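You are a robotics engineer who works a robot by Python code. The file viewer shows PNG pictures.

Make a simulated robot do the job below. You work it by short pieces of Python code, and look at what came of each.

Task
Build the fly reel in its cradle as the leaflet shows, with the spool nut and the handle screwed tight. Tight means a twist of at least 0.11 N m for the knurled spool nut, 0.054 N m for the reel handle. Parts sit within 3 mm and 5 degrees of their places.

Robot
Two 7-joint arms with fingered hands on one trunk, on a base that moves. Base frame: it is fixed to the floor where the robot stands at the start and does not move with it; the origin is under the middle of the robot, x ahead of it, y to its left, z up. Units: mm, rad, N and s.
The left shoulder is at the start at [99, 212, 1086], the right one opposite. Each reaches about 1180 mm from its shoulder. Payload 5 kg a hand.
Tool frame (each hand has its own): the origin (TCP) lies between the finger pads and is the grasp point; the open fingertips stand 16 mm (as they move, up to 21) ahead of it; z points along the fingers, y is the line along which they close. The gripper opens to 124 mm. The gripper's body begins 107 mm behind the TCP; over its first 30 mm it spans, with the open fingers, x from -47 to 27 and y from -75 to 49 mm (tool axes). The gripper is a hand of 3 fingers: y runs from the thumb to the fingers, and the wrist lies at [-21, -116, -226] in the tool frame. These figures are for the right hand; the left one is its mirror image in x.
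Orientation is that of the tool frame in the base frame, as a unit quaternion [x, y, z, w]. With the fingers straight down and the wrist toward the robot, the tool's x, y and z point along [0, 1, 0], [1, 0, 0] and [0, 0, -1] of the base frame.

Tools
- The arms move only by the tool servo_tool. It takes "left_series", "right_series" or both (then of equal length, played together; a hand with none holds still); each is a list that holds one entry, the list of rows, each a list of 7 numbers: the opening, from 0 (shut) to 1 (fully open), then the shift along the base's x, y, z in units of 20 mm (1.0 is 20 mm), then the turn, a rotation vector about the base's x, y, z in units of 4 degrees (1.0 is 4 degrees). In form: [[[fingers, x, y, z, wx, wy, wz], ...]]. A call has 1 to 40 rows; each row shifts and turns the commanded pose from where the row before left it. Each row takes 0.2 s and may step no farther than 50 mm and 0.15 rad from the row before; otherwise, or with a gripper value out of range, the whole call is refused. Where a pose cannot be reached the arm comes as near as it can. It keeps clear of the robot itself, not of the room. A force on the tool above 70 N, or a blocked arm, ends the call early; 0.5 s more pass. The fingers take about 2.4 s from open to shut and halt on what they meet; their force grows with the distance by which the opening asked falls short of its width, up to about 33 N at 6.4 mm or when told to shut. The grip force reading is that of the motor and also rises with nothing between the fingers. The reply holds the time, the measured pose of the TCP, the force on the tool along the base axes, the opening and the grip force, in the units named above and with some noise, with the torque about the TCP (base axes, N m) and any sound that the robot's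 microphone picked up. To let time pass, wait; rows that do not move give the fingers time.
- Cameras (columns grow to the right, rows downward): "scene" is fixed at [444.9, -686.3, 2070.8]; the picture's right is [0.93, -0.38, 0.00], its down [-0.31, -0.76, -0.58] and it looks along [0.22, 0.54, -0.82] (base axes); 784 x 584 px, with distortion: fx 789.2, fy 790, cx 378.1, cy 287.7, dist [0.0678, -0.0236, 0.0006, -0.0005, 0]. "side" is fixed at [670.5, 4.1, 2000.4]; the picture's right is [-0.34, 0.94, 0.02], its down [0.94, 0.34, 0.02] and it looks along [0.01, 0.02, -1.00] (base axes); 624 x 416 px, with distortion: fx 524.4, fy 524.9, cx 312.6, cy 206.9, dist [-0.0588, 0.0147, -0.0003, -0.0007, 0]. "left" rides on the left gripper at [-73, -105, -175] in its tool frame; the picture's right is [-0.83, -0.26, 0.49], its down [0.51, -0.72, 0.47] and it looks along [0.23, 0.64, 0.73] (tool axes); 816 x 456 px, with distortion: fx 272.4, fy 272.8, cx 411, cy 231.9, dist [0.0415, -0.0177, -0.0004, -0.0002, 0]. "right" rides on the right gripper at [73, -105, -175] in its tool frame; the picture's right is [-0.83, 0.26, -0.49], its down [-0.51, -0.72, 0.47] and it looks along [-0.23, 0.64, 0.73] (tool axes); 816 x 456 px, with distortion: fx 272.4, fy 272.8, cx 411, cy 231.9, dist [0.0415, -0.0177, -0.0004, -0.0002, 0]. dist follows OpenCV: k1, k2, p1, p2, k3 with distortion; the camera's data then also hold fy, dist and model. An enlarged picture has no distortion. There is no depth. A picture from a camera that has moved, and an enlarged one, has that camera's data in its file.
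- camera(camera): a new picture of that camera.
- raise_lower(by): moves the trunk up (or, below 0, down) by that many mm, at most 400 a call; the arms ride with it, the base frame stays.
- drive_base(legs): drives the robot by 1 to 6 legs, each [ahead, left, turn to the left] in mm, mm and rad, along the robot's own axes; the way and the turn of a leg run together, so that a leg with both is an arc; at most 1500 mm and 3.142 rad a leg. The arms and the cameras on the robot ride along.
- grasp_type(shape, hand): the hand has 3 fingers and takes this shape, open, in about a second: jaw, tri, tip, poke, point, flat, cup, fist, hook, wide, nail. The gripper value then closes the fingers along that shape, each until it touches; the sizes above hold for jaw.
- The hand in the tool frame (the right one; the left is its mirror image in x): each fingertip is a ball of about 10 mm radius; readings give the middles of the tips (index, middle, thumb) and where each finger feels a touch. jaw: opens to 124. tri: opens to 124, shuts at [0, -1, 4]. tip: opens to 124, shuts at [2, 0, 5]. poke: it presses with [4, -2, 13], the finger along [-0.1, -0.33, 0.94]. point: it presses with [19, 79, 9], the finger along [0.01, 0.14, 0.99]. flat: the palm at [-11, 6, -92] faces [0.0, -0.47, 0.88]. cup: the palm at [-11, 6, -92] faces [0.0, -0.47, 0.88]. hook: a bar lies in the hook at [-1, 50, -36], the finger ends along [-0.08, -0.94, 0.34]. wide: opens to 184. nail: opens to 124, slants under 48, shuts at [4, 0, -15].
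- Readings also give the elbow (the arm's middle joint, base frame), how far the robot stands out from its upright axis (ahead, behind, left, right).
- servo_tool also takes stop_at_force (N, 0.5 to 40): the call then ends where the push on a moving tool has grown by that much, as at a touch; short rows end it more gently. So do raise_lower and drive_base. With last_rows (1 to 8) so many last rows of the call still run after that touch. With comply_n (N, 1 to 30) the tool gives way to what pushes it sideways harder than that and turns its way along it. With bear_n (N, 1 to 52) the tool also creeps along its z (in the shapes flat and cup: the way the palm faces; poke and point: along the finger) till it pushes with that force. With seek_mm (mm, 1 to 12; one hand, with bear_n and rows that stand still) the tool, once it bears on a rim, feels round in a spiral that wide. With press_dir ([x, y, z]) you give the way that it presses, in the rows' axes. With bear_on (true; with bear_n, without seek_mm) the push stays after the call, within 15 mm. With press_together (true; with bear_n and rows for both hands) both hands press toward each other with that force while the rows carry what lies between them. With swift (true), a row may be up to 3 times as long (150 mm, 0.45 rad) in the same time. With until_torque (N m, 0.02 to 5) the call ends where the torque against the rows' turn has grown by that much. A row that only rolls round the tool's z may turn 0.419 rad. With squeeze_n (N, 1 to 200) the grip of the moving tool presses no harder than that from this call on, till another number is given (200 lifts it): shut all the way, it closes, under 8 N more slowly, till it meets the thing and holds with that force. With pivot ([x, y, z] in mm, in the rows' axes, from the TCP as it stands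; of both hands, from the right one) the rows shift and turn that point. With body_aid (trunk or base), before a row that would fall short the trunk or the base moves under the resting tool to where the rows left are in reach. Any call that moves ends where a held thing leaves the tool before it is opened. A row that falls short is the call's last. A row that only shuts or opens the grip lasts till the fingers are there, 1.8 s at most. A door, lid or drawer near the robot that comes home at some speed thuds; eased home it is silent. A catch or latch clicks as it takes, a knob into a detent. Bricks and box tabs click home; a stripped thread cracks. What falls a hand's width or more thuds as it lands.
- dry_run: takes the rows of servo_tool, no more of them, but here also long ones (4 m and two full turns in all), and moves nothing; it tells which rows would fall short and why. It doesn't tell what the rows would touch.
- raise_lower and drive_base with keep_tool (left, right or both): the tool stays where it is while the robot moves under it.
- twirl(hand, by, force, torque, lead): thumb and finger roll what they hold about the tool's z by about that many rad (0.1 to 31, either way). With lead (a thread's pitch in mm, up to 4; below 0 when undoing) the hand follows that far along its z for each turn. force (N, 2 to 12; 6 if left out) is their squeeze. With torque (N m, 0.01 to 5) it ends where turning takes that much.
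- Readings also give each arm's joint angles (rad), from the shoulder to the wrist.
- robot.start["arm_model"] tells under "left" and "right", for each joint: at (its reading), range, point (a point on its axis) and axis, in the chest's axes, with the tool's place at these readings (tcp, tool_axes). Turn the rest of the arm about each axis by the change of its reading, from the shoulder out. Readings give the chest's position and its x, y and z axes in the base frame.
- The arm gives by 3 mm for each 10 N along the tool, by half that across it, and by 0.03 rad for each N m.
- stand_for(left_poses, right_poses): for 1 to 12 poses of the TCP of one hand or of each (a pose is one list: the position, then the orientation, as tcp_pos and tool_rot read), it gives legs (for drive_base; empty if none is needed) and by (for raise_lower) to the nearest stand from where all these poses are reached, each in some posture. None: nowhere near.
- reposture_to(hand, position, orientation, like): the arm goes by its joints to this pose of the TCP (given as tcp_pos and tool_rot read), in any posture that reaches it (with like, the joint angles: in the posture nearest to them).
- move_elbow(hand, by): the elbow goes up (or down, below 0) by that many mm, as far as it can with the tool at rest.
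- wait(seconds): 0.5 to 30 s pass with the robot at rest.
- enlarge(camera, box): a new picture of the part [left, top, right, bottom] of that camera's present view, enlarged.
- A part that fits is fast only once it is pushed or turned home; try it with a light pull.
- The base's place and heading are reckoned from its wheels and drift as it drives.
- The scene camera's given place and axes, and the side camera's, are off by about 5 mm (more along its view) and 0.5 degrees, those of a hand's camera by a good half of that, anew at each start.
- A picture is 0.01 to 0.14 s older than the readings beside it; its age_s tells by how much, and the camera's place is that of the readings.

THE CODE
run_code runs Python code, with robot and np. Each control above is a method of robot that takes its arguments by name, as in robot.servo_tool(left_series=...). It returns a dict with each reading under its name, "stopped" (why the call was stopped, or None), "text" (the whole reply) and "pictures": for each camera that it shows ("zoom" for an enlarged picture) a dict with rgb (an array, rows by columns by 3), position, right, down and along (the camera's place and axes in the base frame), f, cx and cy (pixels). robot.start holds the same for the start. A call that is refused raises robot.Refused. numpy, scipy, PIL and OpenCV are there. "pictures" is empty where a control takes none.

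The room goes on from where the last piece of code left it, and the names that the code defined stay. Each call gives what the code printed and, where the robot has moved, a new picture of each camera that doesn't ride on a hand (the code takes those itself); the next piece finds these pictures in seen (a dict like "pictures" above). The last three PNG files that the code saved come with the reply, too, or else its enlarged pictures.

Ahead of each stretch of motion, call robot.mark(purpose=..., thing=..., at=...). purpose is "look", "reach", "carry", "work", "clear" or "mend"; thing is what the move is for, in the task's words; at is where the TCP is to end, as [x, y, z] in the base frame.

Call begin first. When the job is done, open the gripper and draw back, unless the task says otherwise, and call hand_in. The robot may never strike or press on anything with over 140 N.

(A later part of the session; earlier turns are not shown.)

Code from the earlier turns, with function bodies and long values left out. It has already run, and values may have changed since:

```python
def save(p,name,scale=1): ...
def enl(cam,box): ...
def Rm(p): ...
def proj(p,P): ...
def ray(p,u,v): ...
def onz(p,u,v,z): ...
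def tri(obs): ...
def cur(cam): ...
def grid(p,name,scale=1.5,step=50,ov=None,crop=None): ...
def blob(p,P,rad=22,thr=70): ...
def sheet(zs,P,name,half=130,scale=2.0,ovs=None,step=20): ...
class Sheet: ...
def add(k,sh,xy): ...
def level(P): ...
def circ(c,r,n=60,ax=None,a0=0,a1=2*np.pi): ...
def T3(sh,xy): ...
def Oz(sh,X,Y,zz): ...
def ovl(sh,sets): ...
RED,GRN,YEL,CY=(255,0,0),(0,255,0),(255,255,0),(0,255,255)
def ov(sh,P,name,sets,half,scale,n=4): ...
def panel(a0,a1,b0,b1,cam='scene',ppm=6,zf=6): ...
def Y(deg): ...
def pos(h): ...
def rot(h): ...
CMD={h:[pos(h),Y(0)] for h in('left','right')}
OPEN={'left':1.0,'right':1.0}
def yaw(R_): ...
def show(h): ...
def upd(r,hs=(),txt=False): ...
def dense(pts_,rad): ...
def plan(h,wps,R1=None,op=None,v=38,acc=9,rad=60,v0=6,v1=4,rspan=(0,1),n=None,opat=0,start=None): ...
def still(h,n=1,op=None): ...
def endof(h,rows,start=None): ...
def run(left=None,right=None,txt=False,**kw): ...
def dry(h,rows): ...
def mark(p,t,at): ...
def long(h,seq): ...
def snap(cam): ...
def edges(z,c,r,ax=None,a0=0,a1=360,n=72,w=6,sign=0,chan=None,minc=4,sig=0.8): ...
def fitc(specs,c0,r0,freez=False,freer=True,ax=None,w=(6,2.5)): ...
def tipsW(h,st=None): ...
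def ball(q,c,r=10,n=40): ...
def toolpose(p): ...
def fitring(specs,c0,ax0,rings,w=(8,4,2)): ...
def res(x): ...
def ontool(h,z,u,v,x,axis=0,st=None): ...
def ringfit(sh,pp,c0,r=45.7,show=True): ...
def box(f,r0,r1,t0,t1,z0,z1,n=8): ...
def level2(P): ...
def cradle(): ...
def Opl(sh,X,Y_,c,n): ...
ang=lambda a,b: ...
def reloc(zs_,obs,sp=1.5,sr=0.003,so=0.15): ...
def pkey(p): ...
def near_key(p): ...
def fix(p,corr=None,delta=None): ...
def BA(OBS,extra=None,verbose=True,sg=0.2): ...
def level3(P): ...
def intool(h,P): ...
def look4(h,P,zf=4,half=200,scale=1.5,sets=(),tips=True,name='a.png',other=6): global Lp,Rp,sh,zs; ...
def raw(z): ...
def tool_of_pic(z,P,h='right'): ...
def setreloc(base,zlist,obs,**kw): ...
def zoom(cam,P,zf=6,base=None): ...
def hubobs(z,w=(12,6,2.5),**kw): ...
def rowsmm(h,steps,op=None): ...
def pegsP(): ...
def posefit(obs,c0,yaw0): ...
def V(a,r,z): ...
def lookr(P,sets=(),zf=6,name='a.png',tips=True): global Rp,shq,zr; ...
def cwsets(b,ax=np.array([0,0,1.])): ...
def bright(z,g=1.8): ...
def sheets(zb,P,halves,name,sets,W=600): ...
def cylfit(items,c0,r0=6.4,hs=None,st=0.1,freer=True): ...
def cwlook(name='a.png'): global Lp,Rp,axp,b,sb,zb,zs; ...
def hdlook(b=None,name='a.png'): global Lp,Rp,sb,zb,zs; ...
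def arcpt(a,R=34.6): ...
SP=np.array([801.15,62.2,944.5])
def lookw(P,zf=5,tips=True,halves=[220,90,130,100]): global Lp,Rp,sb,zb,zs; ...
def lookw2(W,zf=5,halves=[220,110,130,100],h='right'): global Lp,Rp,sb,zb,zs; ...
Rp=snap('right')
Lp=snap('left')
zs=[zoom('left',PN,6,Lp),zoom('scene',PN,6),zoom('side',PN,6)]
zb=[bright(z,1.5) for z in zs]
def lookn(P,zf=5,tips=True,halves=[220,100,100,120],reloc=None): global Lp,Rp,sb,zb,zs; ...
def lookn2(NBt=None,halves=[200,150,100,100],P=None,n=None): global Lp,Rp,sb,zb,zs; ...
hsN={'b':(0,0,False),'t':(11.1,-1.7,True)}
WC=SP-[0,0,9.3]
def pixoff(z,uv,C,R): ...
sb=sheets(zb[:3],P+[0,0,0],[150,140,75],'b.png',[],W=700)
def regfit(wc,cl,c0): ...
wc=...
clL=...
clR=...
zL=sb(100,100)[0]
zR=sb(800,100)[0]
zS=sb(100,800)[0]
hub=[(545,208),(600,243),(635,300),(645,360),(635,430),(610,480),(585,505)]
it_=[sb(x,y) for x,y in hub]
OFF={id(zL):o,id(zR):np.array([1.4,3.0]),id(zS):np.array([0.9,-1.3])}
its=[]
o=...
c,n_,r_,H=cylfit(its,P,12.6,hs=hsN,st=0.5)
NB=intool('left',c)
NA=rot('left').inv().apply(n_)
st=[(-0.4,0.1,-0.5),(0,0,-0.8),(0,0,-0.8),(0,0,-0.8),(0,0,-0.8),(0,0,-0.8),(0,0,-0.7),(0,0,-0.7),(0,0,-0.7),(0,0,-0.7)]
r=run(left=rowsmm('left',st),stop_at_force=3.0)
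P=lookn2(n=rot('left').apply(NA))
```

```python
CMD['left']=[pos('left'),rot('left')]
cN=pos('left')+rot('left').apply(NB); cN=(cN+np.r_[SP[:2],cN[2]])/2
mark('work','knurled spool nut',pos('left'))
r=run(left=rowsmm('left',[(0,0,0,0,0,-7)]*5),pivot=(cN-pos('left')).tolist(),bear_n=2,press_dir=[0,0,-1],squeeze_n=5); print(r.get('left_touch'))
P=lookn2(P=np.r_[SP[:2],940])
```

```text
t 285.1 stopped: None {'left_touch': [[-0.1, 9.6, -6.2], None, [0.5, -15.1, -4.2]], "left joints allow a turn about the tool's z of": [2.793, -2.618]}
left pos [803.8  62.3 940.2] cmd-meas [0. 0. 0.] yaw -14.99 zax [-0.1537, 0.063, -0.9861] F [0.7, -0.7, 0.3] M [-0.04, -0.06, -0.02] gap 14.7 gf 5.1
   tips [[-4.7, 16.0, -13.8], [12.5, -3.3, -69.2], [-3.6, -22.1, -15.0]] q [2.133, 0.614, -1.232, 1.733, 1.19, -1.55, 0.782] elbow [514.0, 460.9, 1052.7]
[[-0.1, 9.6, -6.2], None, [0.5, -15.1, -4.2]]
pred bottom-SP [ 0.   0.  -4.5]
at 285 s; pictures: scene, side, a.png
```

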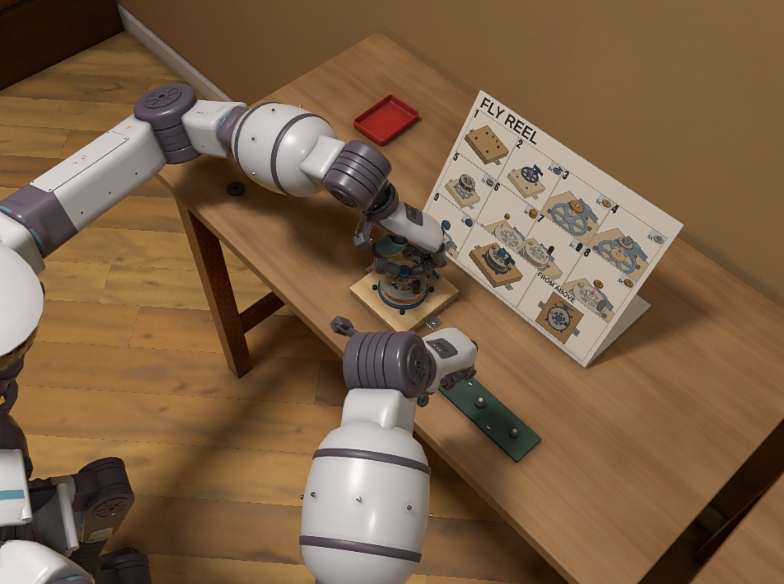

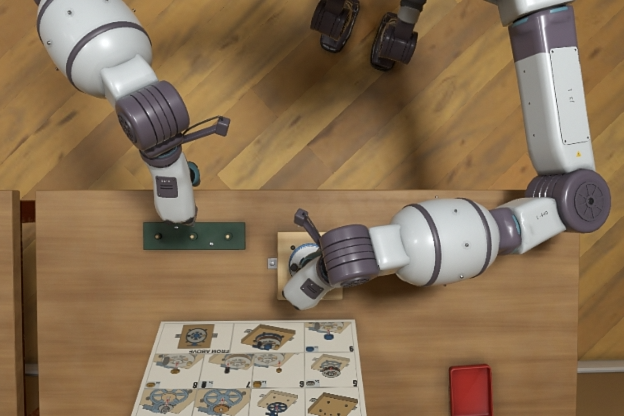

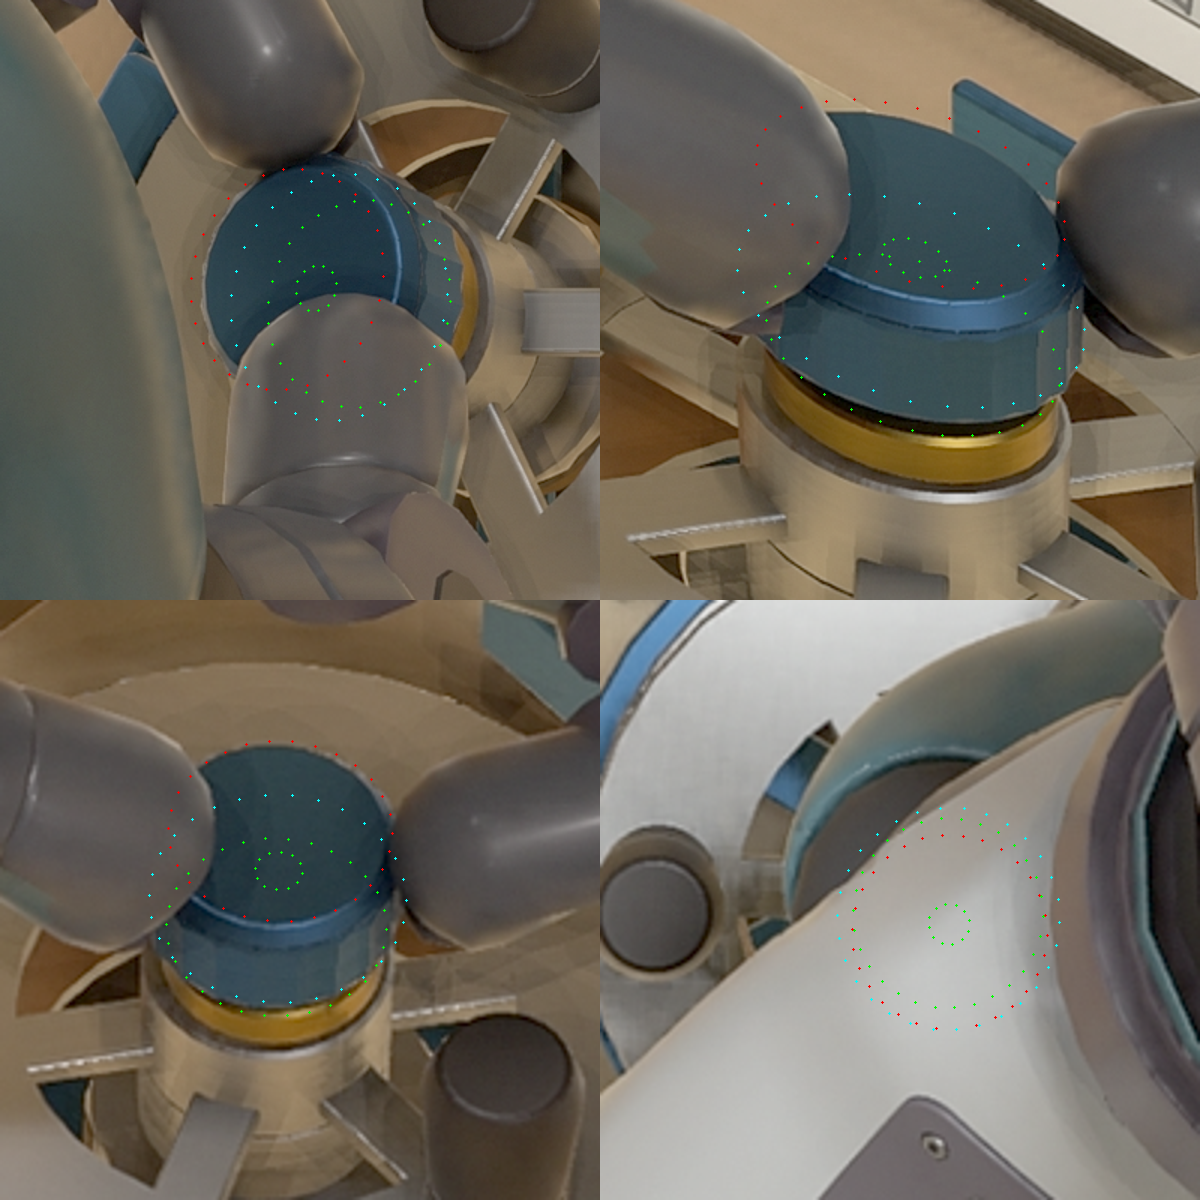

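```python
CMD['left']=[pos('left'),rot('left')]
tg=np.r_[SP[:2],948.0]-Y(20).apply([-1.3,-0.7,0])
mark('reach','knurled spool nut',tg)
rows=still('left',1,0.33); OPEN['left']=0.33
rows+=plan('left',[tg],20,op=0.36,v0=2,v1=2,acc=0.3,n=6)
print(len(rows)); r=run(left=rows)
r=robot.grasp_type(shape='tip',hand='left'); upd(r,['left']); OPEN['left']=1.0
P=lookn2(P=np.r_[SP[:2],939.2]); print(intool('left',P))
```

```text
7
t 288.0 stopped: None {"left joints allow a turn about the tool's z of": [4.014, -1.92]}
left pos [800.9  62.8 947.3] cmd-meas [0.46 0.86 0.7 ] yaw 19.95 zax [-0.0016, 0.0011, -1.0] F [0.3, -0.3, -0.1] M [0.0, 0.03, 0.0] gap 43.8 gf 0.1
   tips [[-3.1, 31.7, -13.9], [13.1, -4.3, -57.1], [-2.5, -32.4, -17.3]] q [2.145, 0.567, -1.278, 1.843, 0.918, -1.808, 1.447] elbow [524.6, 441.0, 1058.1]
t 288.9 stopped: None {}
left pos [800.9  62.8 947.1] cmd-meas [0.46 0.86 0.9 ] yaw 19.79 zax [-0.0016, 0.0012, -1.0] F [-0.5, 0.6, 0.2] M [-0.01, -0.02, -0.01] gap 110.6 gf 0.0
   tips [[-1.9, 70.7, 2.9], [13.1, -4.3, -57.1], [0.2, -71.9, 1.7]] q [2.145, 0.567, -1.279, 1.841, 0.918, -1.808, 1.445] elbow [524.6, 441.0, 1058.1]
pred bottom-SP [ 0.   0.  -5.3]
[-0.66  0.04  7.9 ]
at 290 s; pictures: scene, side, a.png
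```

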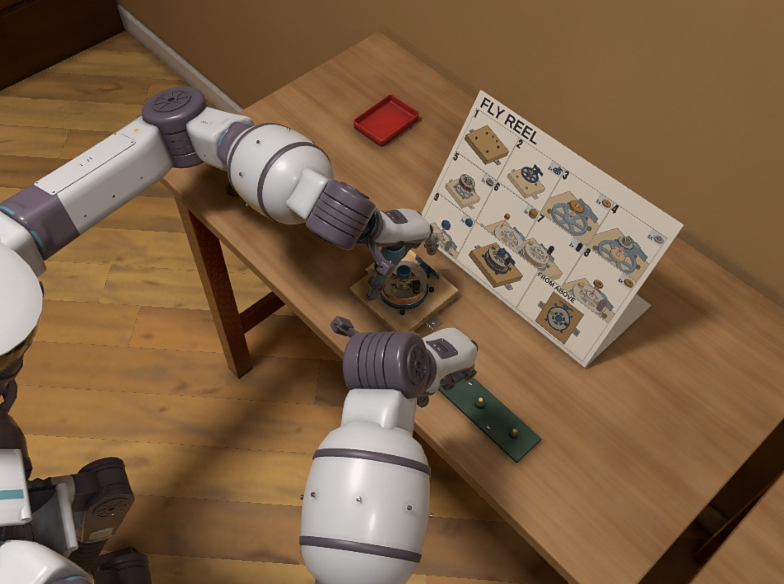

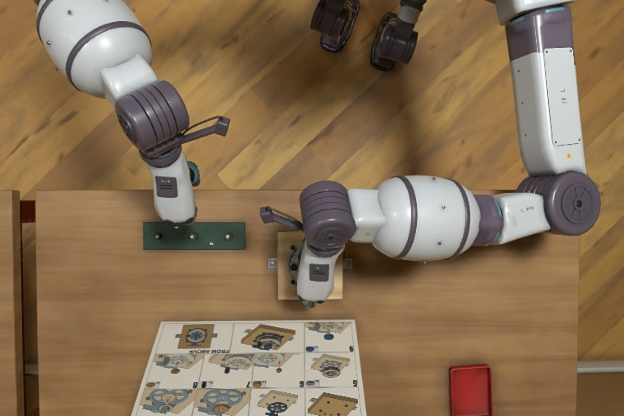

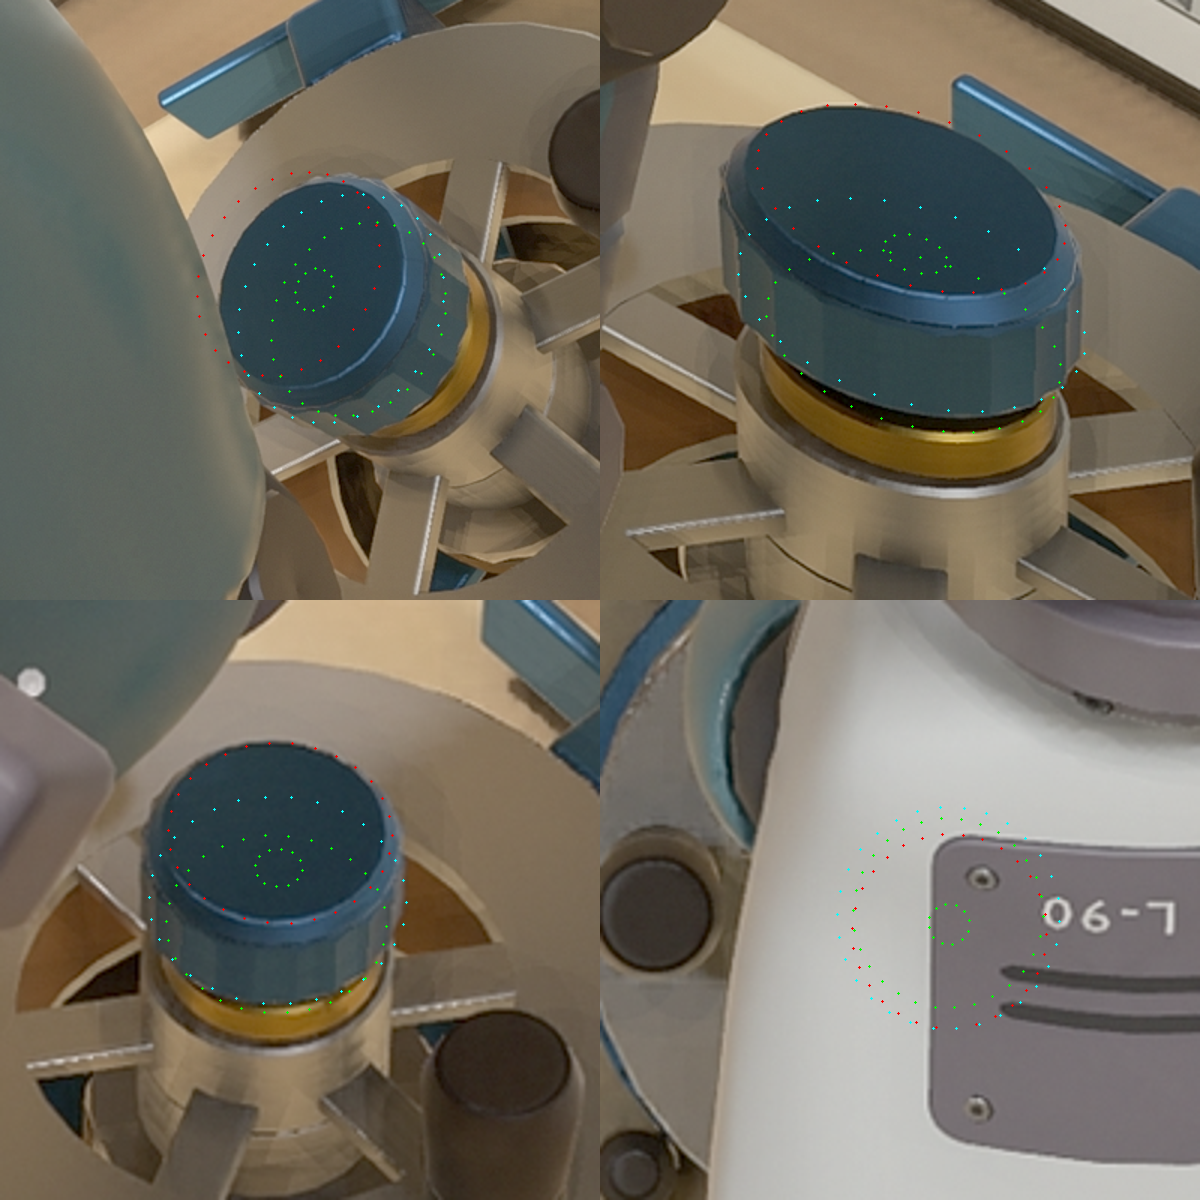

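```python
CMD['left']=[pos('left'),rot('left')]
d=rot('left').apply([-0.6,0,0])
mark('reach','knurled spool nut',pos('left')+d)
r=run(left=rowsmm('left',[d],0.27)+still('left',1,0.27))
def lookn3(zb_=939.2):
    global Rp,Lp,zs,zb,sb
    P=np.r_[SP[:2],zb_]
    Rp=snap('right'); Lp=snap('left'); C=P+[0,0,4]
    zs=[zoom('left',C,4,Lp),zoom('right',C,5,Rp),zoom('scene',C,6),zoom('side',C,6)]
    zb=[bright(z,1.6) for z in zs]; tw=tipsW('left')
    sets=[(circ(P+[0,0,11.1],10.9,30),RED),(circ(P,12.6,30),CY),(circ(tw[0],10,24),GRN),(circ(tw[2],10,24),GRN),(np.array([tw[0],tw[2]]),YEL)]
    sb=sheets(zb,C,[250,230,150,170],'a.png',sets,W=700); print(tw,intool('left',P))
lookn3()
```

```text
t 292.4 stopped: None {"left joints allow a turn about the tool's z of": [4.014, -2.094]}
left pos [801.8  62.7 947.1] cmd-meas [-0.7  -0.46 -0.  ] yaw 19.79 zax [0.0, 0.0, -1.0] F [0.2, 0.0, -0.3] M [0.0, -0.02, 0.03] gap 34.0 gf 0.1
   tips [[-0.9, 25.2, 4.7], [13.1, -4.3, -57.1], [0.3, -27.7, 3.1]] q [2.145, 0.564, -1.279, 1.84, 0.918, -1.808, 1.445] elbow [524.2, 438.3, 1057.5]
[[ 825.82   70.39  942.4 ]
 [ 793.32   73.57 1004.2 ]
 [ 775.63   53.6   944.  ]] [-0.25 -0.78  7.9 ]
at 292 s; pictures: scene, side, a.png
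```

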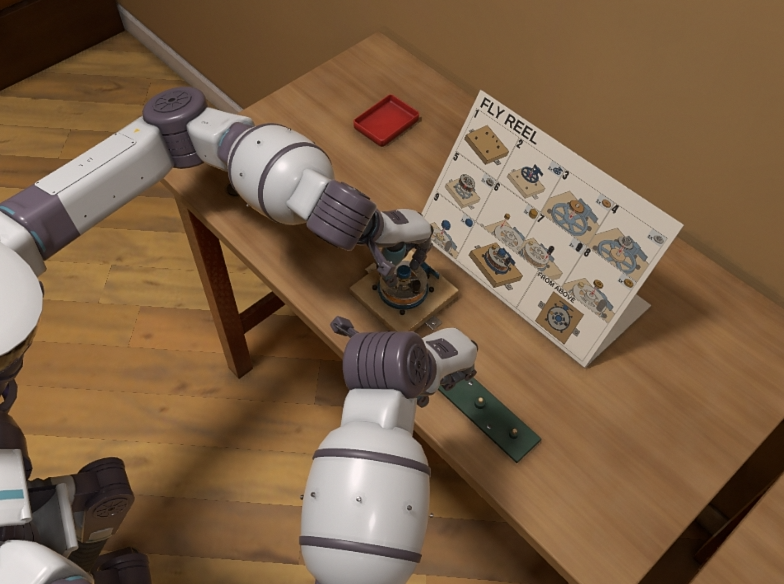

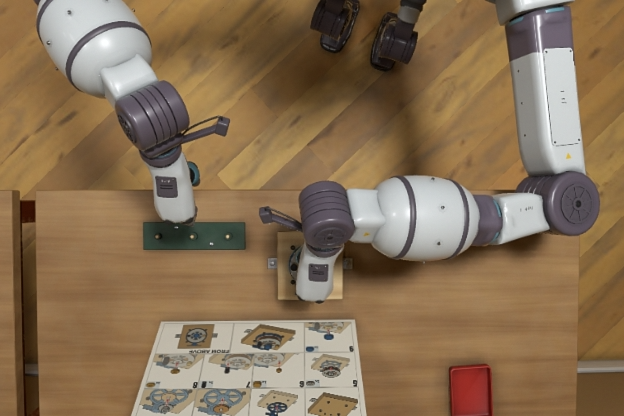

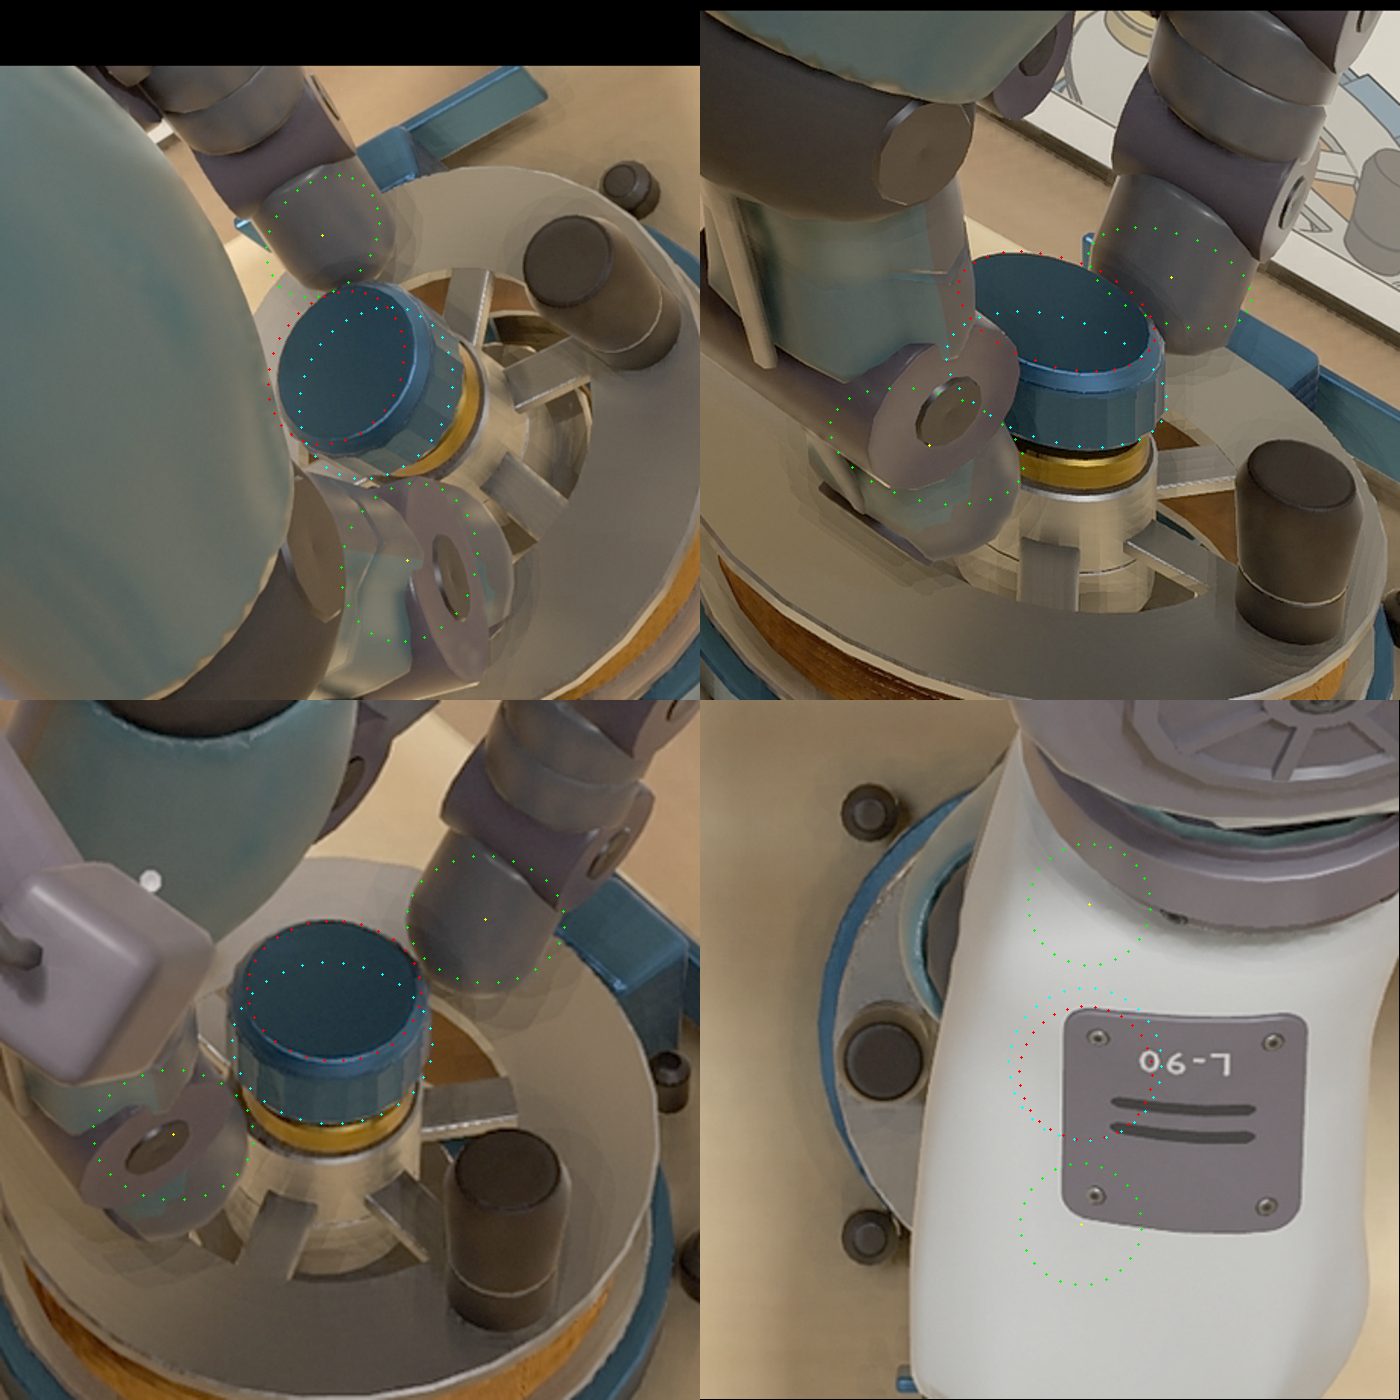

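```python
mark('work','knurled spool nut',pos('left')+[0,0,-3.5])
r=robot.twirl(hand='left',by=31,force=8,torque=0.15,lead=1.0)
upd(r,['left'],txt=True)
lookn3(935.5)
```

```text
t 354.0 stopped: None {'left_mean force': [0.36, 0.08, 0.29], 'right_mean force': [0.11, -0.07, -0.1], 'fingers rolled': 20.49, 'strokes': 30}
clock: 354.0
left_tcp_pos: [801.4, 62.8, 944.8]
left_tool_rot: [0.573, 0.82, 0.001, -0.001]
left_ft_force: [-0.2, -0.3, 0.4]
left_mean force: [0.36, 0.08, 0.29]
left_moment: [-0.01, 0.02, 0.01]
left_finger_gap: 18.1
left_finger_force: 0.0
left_shape: tip
left_fingertips: [[-10.5, 21.0, 6.8], [12.0, -4.5, -59.9], [9.8, -23.3, 3.8]]
left_joint angles: [2.142, 0.565, -1.279, 1.841, 0.915, -1.806, 1.445]
left_elbow: [521.1, 441.7, 1057.6]
right_tcp_pos: [738.6, -199.1, 1008.9]
right_tool_rot: [0.614, 0.789, 0.001, -0.002]
right_ft_force: [-0.9, 0.3, 0.1]
right_mean force: [0.11, -0.07, -0.1]
right_moment: [0.01, 0.0, -0.01]
right_finger_gap: 29.9
right_finger_force: 0.1
right_shape: tip
right_fingertips: [[1.3, 25.7, 6.7], [-12.4, -4.1, -57.2], [-0.4, -28.1, 4.2]]
right_joint angles: [2.327, 1.005, -1.356, 2.005, -1.824, 1.356, -2.368]
right_elbow: [386.0, -594.5, 1116.5]
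trunk travel left (down, up): [-262.0, 301.0]
robot x, y, heading: [0.0, 0.6, -0.0]
stands out: [859.0, 299.0, 523.0, 682.0]
chest position: [85.5, -0.0, 1086.5]
chest axes: [[0.8018, 0.0, -0.5977], [0.0, 1.0, 0.0], [0.5977, 0.0, 0.8018]]
fingers rolled: 20.49
strokes: 30
left pos [801.4  62.8 944.8] cmd-meas [-0.3  -0.56  2.3 ] yaw 20.11 zax [-0.0005, 0.0028, -1.0] F [-0.2, -0.3, 0.4] M [-0.01, 0.02, 0.01] gap 18.1 gf 0.0
   tips [[-10.5, 21.0, 6.8], [12.0, -4.5, -59.9], [9.8, -23.3, 3.8]] q [2.142, 0.565, -1.279, 1.841, 0.915, -1.806, 1.445] elbow [521.1, 441.7, 1057.6]
[[ 824.73   60.18  937.98]
 [ 793.08   72.35 1004.73]
 [ 776.15   64.    941.02]] [-0.5  -0.45  9.3 ]
at 354 s; pictures: scene, side, a.png
```

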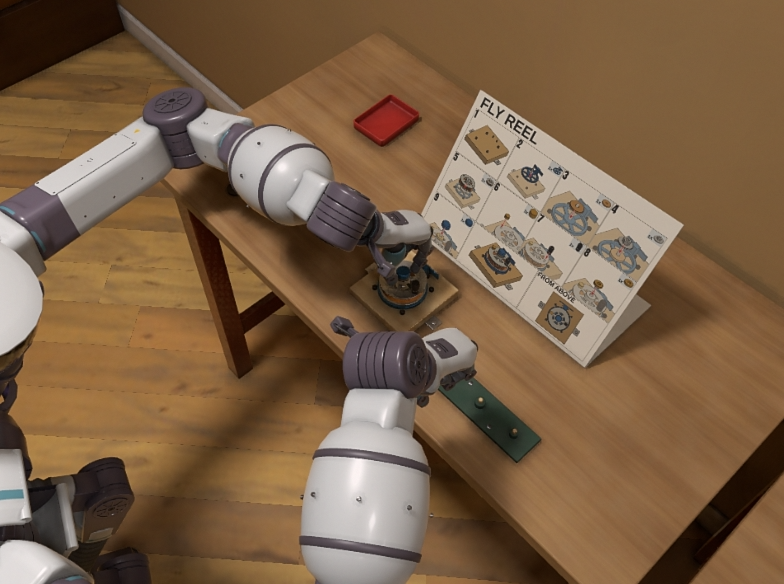

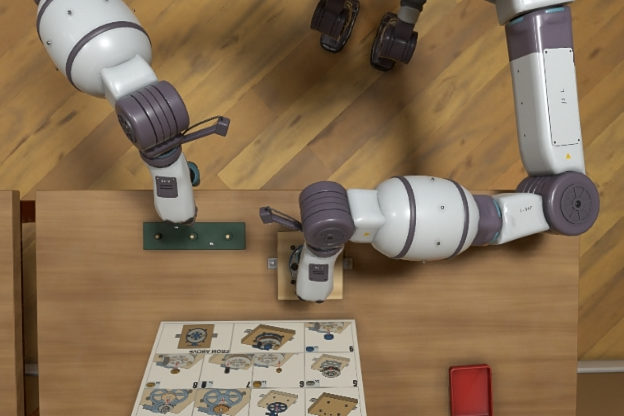

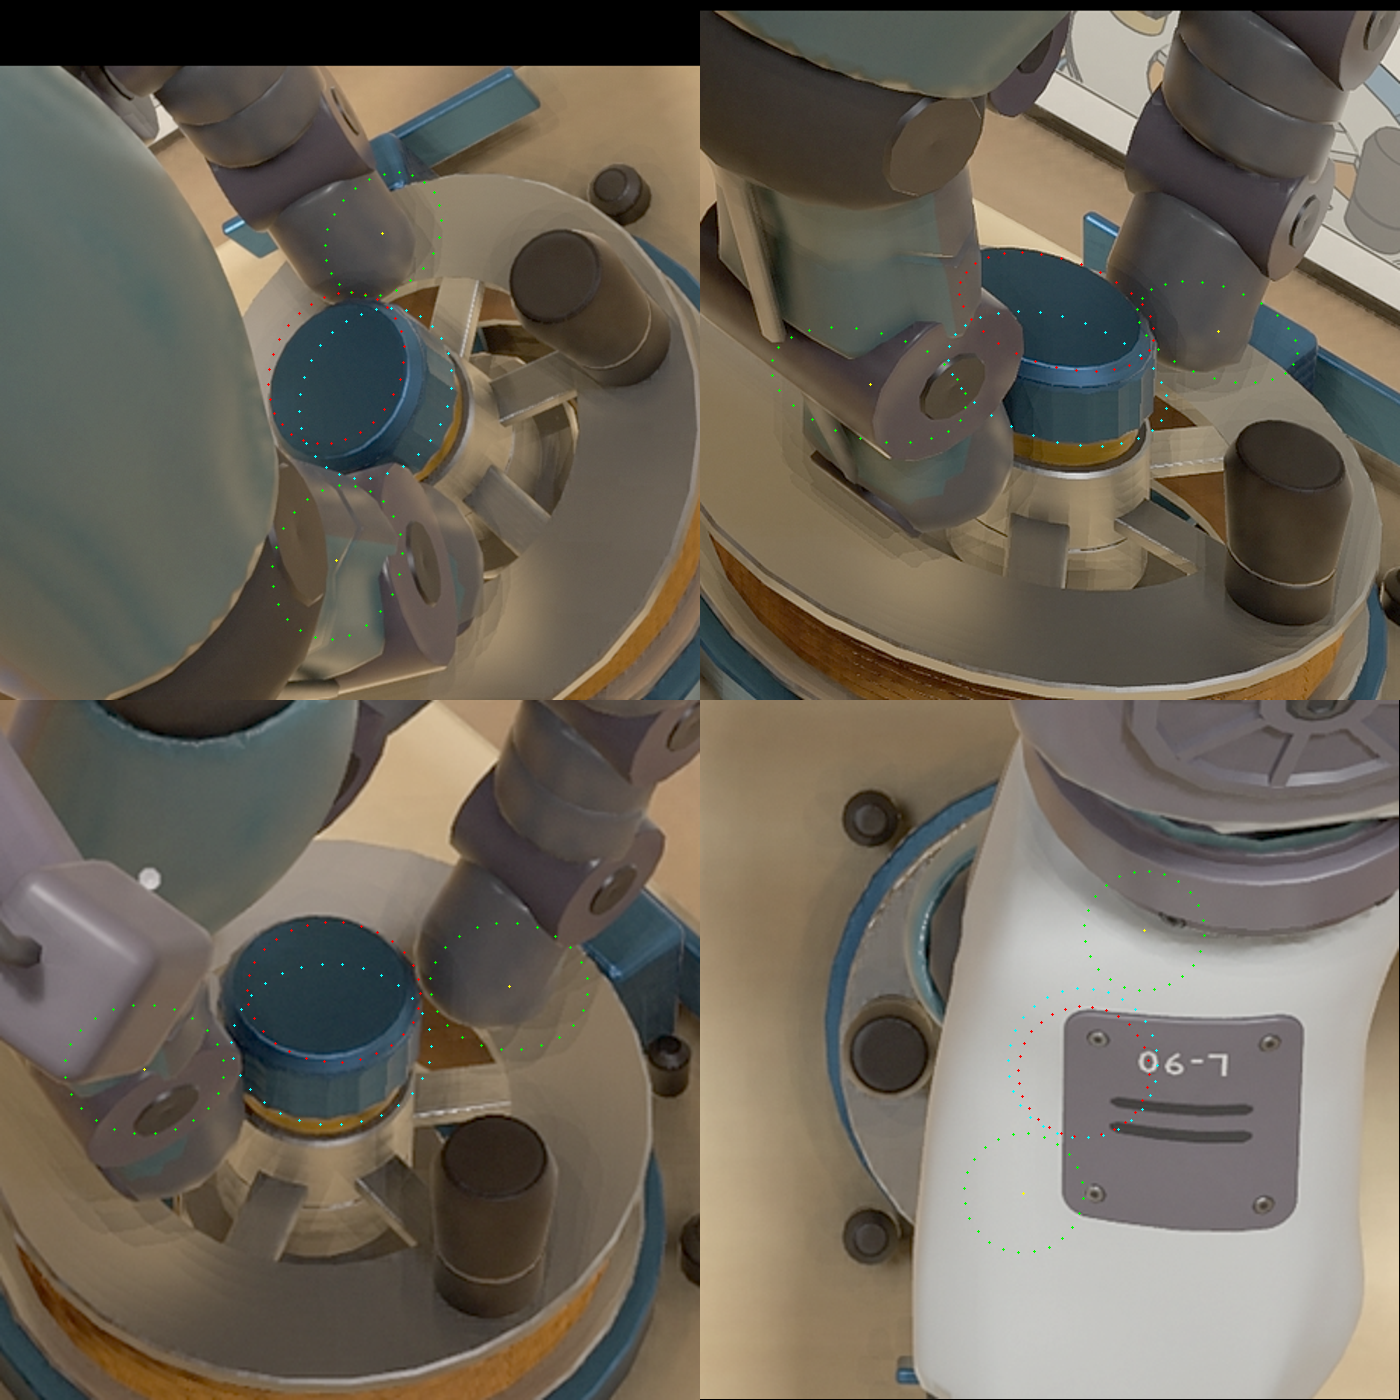

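```python
mark('work','knurled spool nut',pos('left')+[0,0,-0.7])
r=robot.twirl(hand='left',by=12,force=9,torque=0.15,lead=1.0)
upd(r,['left'],txt=True)
lookn3(935.3)
```

```text
t 422.3 stopped: the twist at the wrist rose to the torque asked for {'fingers rolled': 11.938, 'strokes': 22}
clock: 422.3
left_tcp_pos: [801.0, 60.6, 944.2]
left_tool_rot: [0.429, 0.903, 0.002, 0.001]
left_ft_force: [0.1, -0.7, -0.4]
left_moment: [0.03, 0.02, 0.0]
left_finger_gap: 42.7
left_finger_force: 0.0
left_shape: tip
left_fingertips: [[-1.0, 31.6, 4.6], [12.7, -3.9, -57.0], [-0.1, -32.4, 3.9]]
left_joint angles: [2.358, 0.51, -1.534, 1.775, 1.087, -1.866, 1.84]
left_elbow: [535.9, 412.8, 1133.1]
right_tcp_pos: [738.9, -199.3, 1008.5]
right_tool_rot: [0.614, 0.789, 0.001, -0.002]
right_ft_force: [0.4, -0.4, 0.7]
right_moment: [0.0, -0.01, -0.01]
right_finger_gap: 30.2
right_finger_force: 0.0
right_shape: tip
right_fingertips: [[1.3, 25.7, 6.7], [-12.4, -4.1, -57.2], [-0.4, -28.1, 4.2]]
right_joint angles: [2.34, 1.004, -1.349, 2.004, -1.815, 1.367, -2.37]
right_elbow: [388.3, -600.8, 1109.3]
trunk travel left (down, up): [-260.0, 304.0]
robot x, y, heading: [0.1, 0.6, -0.0]
stands out: [858.0, 299.0, 487.0, 682.0]
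chest position: [87.3, 0.5, 1080.0]
chest axes: [[0.798, 0.0001, -0.6027], [0.0, 1.0, 0.0002], [0.6027, -0.0001, 0.798]]
fingers rolled: 11.938
strokes: 22
stopped: the twist at the wrist rose to the torque asked for
left pos [801.   60.6 944.2] cmd-meas [0.1  1.64 2.9 ] yaw 39.18 zax [0.0035, 0.0028, -1.0] F [0.1, -0.7, -0.4] M [0.03, 0.02, 0.0] gap 42.7 gf 0.0
   tips [[-1.0, 31.6, 4.6], [12.7, -3.9, -57.0], [-0.1, -32.4, 3.9]] q [2.358, 0.51, -1.534, 1.775, 1.087, -1.866, 1.84] elbow [535.9, 412.8, 1133.1]
[[ 826.14   79.8   939.74]
 [ 789.75   67.82 1001.18]
 [ 775.96   40.07  940.16]] [1.15 1.09 8.9 ]
at 422 s; pictures: scene, side, a.png
```

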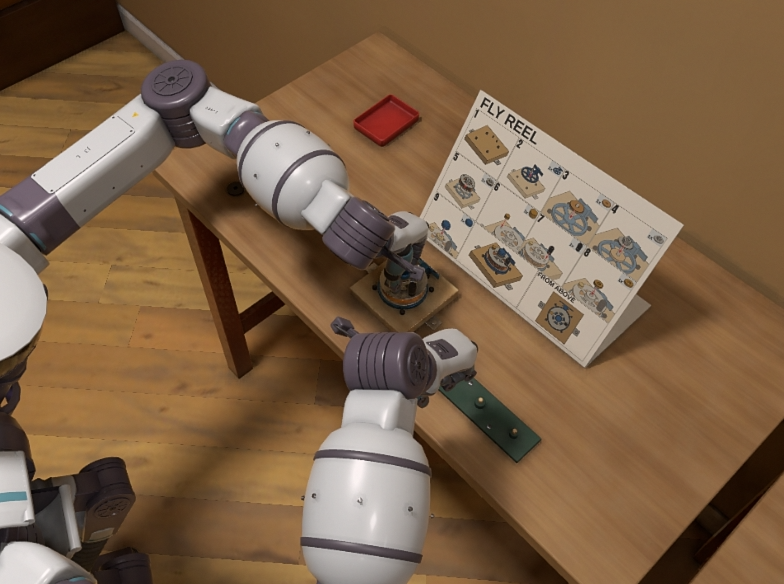

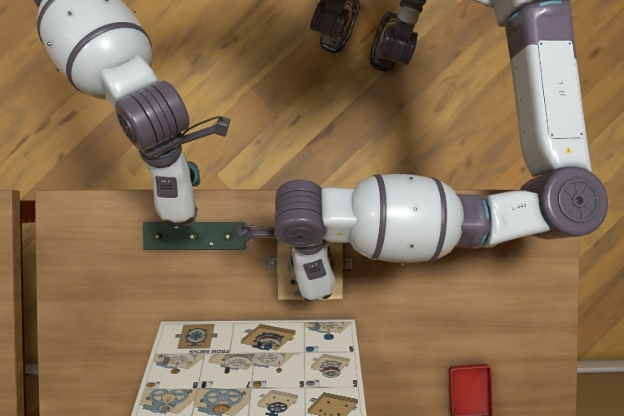

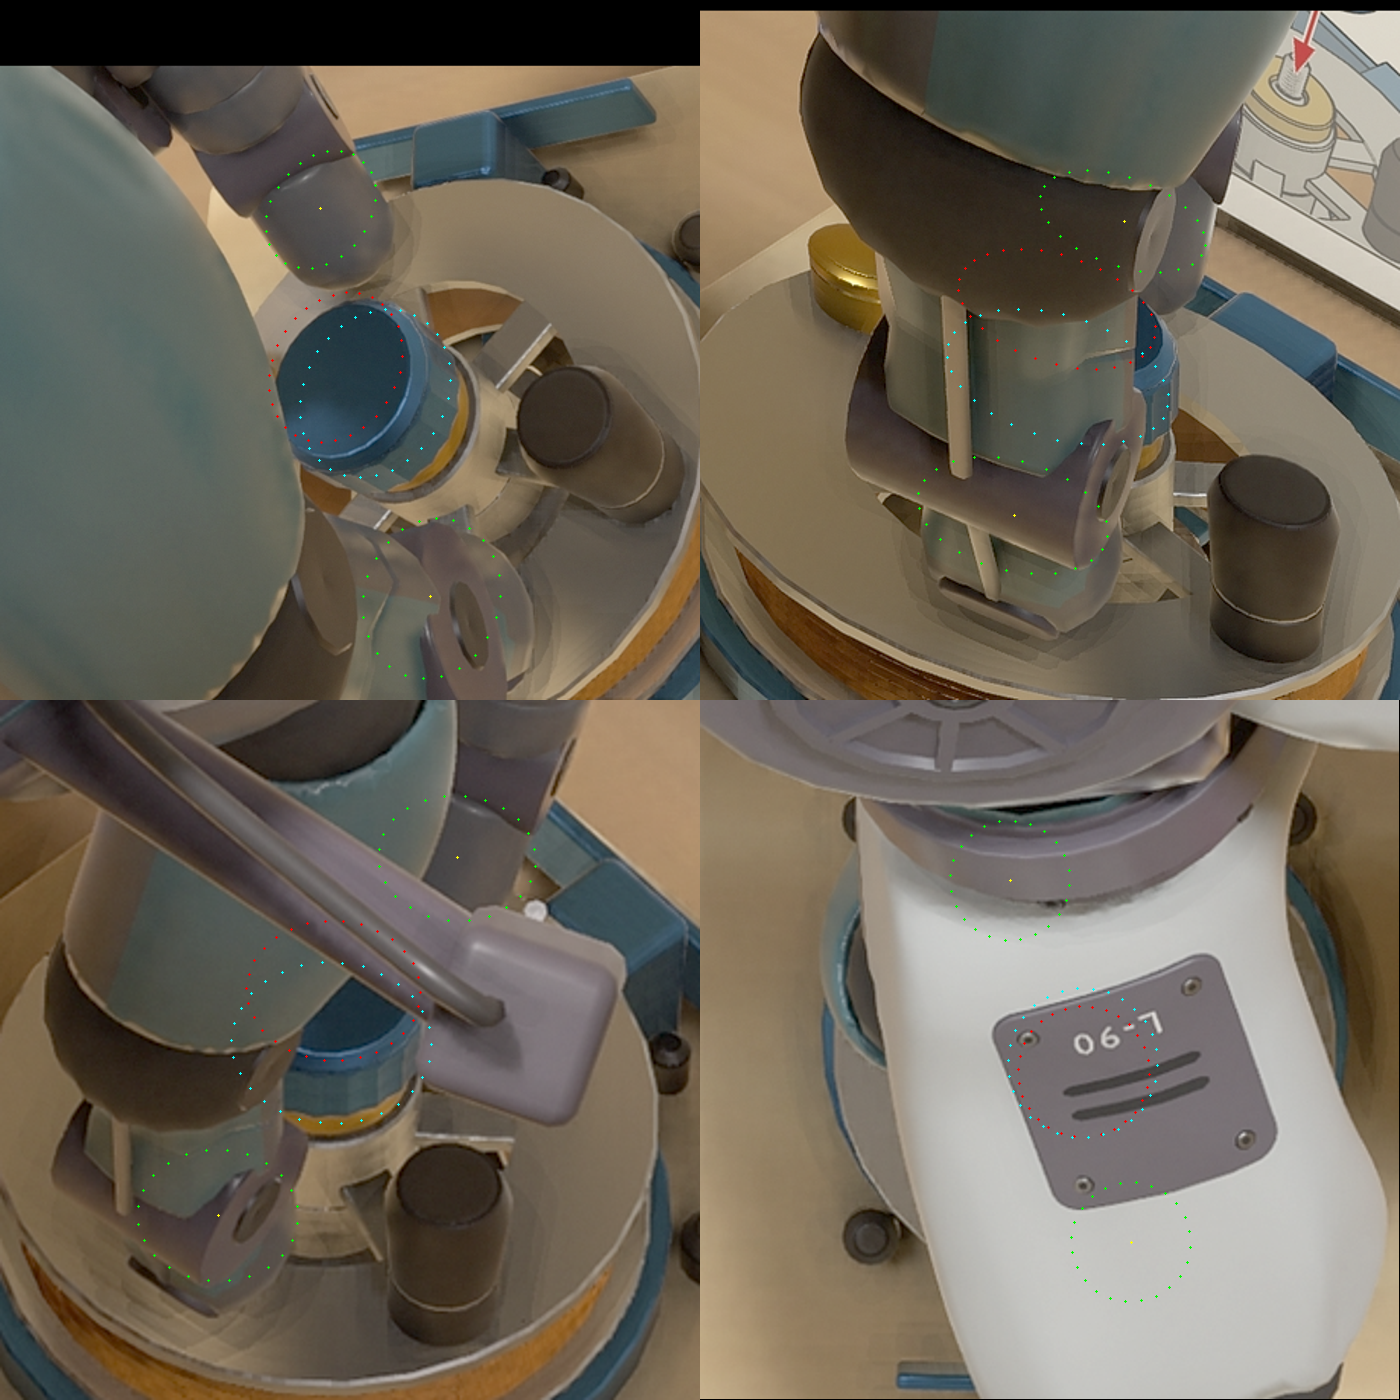

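```python
hc=[Oz(sb,1275,490,947.5),Oz(sb,448,1184,947.5),Oz(sb,563,416,947.5)]
print(hc)
C=SP-[0,0,8]
zs=[zoom('left',C,6,Lp),zoom('right',C,6,Rp),zoom('scene',C,6),zoom('left',C,2.5,Lp)]
zb=[bright(z,1.8) for z in zs]
sb=sheets(zb,C,[170,200,120,260],'a.png',[],W=700)
for h_ in hc:
    h_=np.array(h_); print(np.degrees(np.arctan2(h_[1]-SP[1],h_[0]-SP[0])),np.hypot(h_[1]-SP[1],h_[0]-SP[0]))
```

```text
[array([801.67,  25.58, 947.5 ]), array([801.95,  28.77, 947.5 ]), array([801.03,  25.24, 947.5 ])]
-89.1932702147287 36.62499356409739
-88.62399860803632 33.43958111161879
-90.18412513332522 36.964200463006
at 422 s; pictures: a.png
```

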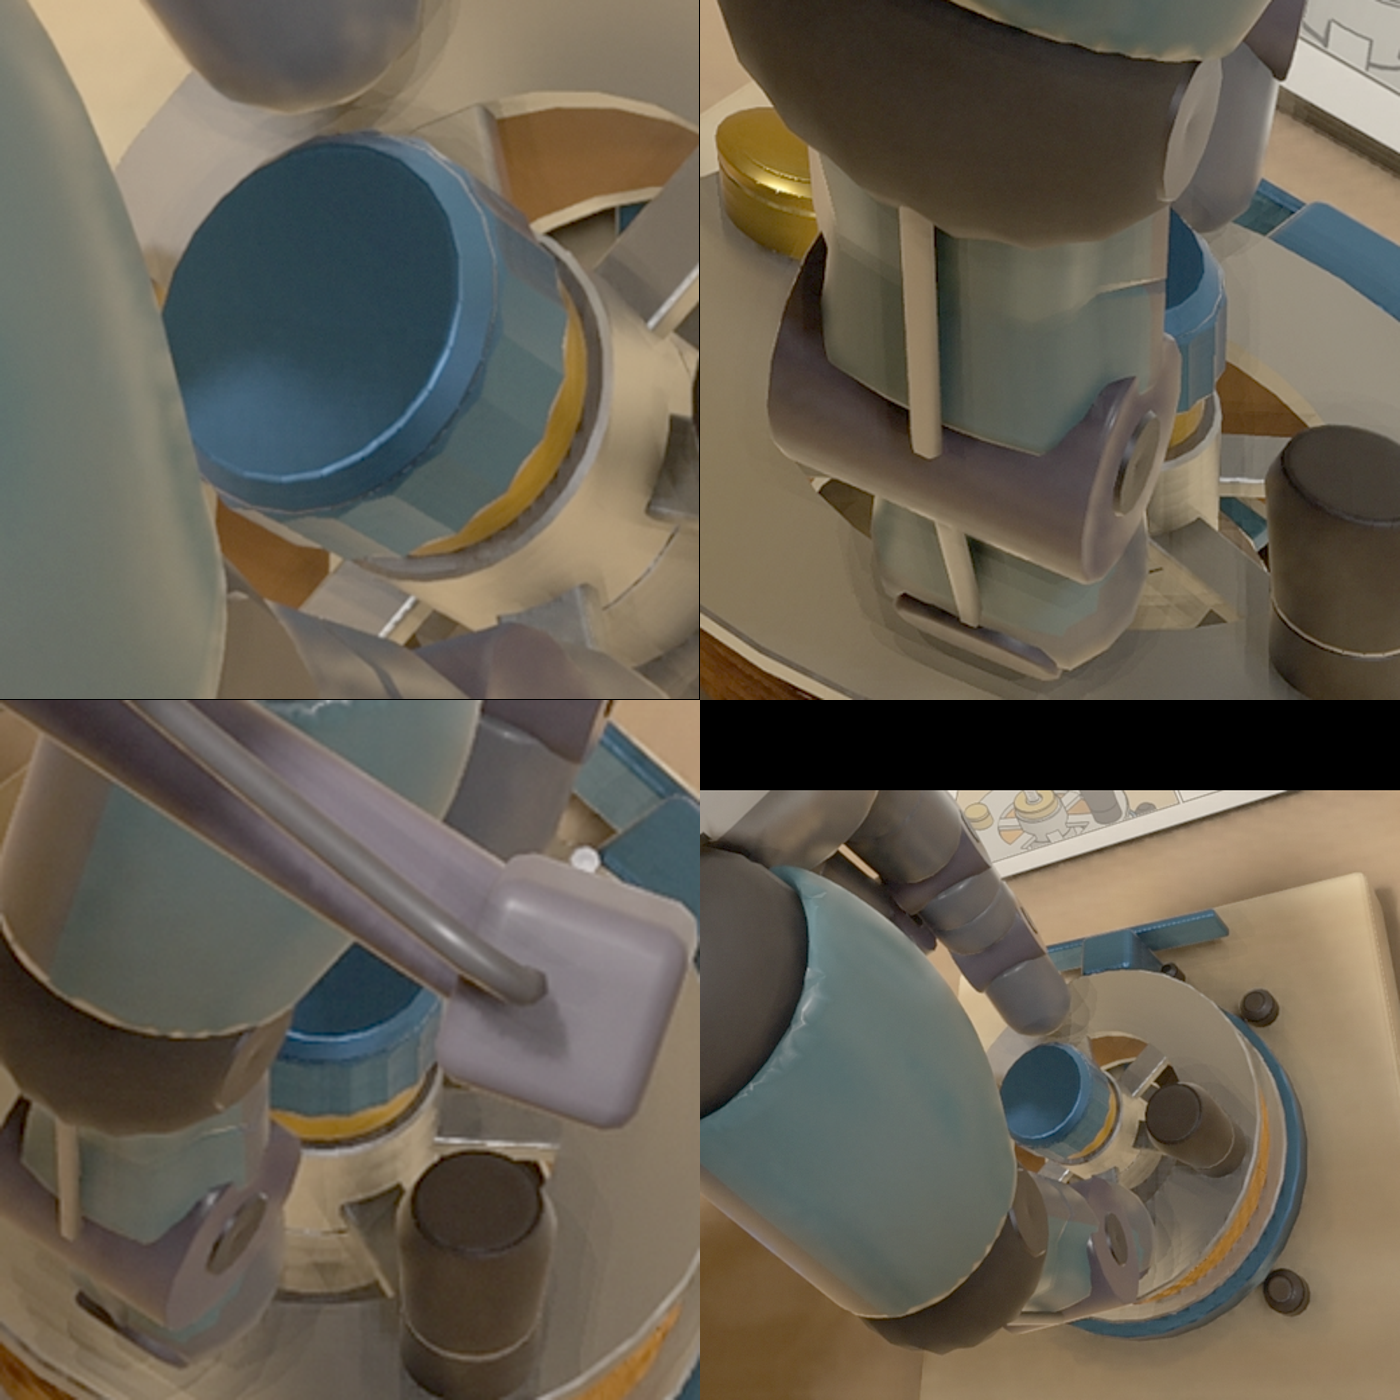

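```python
t1=np.array(Oz(sb,312,310,946.4)); print(t1,intool('left',t1))
cl=[(165,330,'t'),(200,232,'t'),(270,165,'t'),(335,143,'t'),(410,165,'t'),(455,230,'t'),(460,290,'t'),(430,385,'t'),(365,455,'t'),(280,478,'t'),(210,455,'t'),(563,372,'b'),(565,300,'b'),(530,450,'b'),(468,520,'b'),(405,556,'b'),
(1170,210,'t'),(1205,245,'t'),(1203,290,'t'),(1172,305,'t'),(1225,362,'b'),(1200,408,'b'),
(290,1036,'t'),(340,1034,'t'),(400,1012,'t'),(435,985,'t'),(280,1110,'b'),(340,1115,'b'),(400,1095,'b'),(435,1062,'b')]
c,n_,r_,H=cylfit([(*sb(x,y),k) for x,y,k in cl],np.r_[SP[:2],935.3],12.6,hs=hsN,st=0.03); print(c-SP,intool('left',c))
c2,n2,r2,H2=cylfit([(*sb(x,y),k) for x,y,k in cl[:16]],c,12.6,hs={'b':(0,0,False),'t':(11.1,-1.7,False)},st=0.03,freer=False); print('left only',c2-SP,intool('left',c2))
REF0=(zb,sb)
```

```text
[799.53  59.99 946.4 ] [ 0.45 -1.51 -2.21]
[798.59  57.59 939.54] [0.032, 0.019, 0.999] r 12.45 {'b': 0, 't': np.float64(10.382229189874296)} [-0.11  0.02  0.11  0.2  -0.   -0.01 -0.02  0.18  0.36  0.07 -0.01  0.15  0.22 -0.04  0.01  0.28 -0.45  0.13  0.48  0.03  0.12  1.04 -1.97 -3.06 -2.68 -0.32
 -2.15 -2.6  -2.42 -1.29  0.16  0.1  -0.05 -0.14]
[-2.56 -4.61 -4.96] [-0.81 -3.79  4.64]
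[799.6   60.05 935.56] [-0.002, 0.003, 1.0] r 12.6 {'b': 0, 't': 11.1} [-0.05 -0.07 -0.03  0.12  0.05  0.05 -0.04  0.01  0.14 -0.04  0.07 -0.06  0.05 -0.27 -0.13  0.32 -0.01  0.02  0.  ]
left only [-1.55 -2.15 -8.94] [ 0.46 -1.47  8.63]
at 422 s; pictures: none, as the robot has not moved
```

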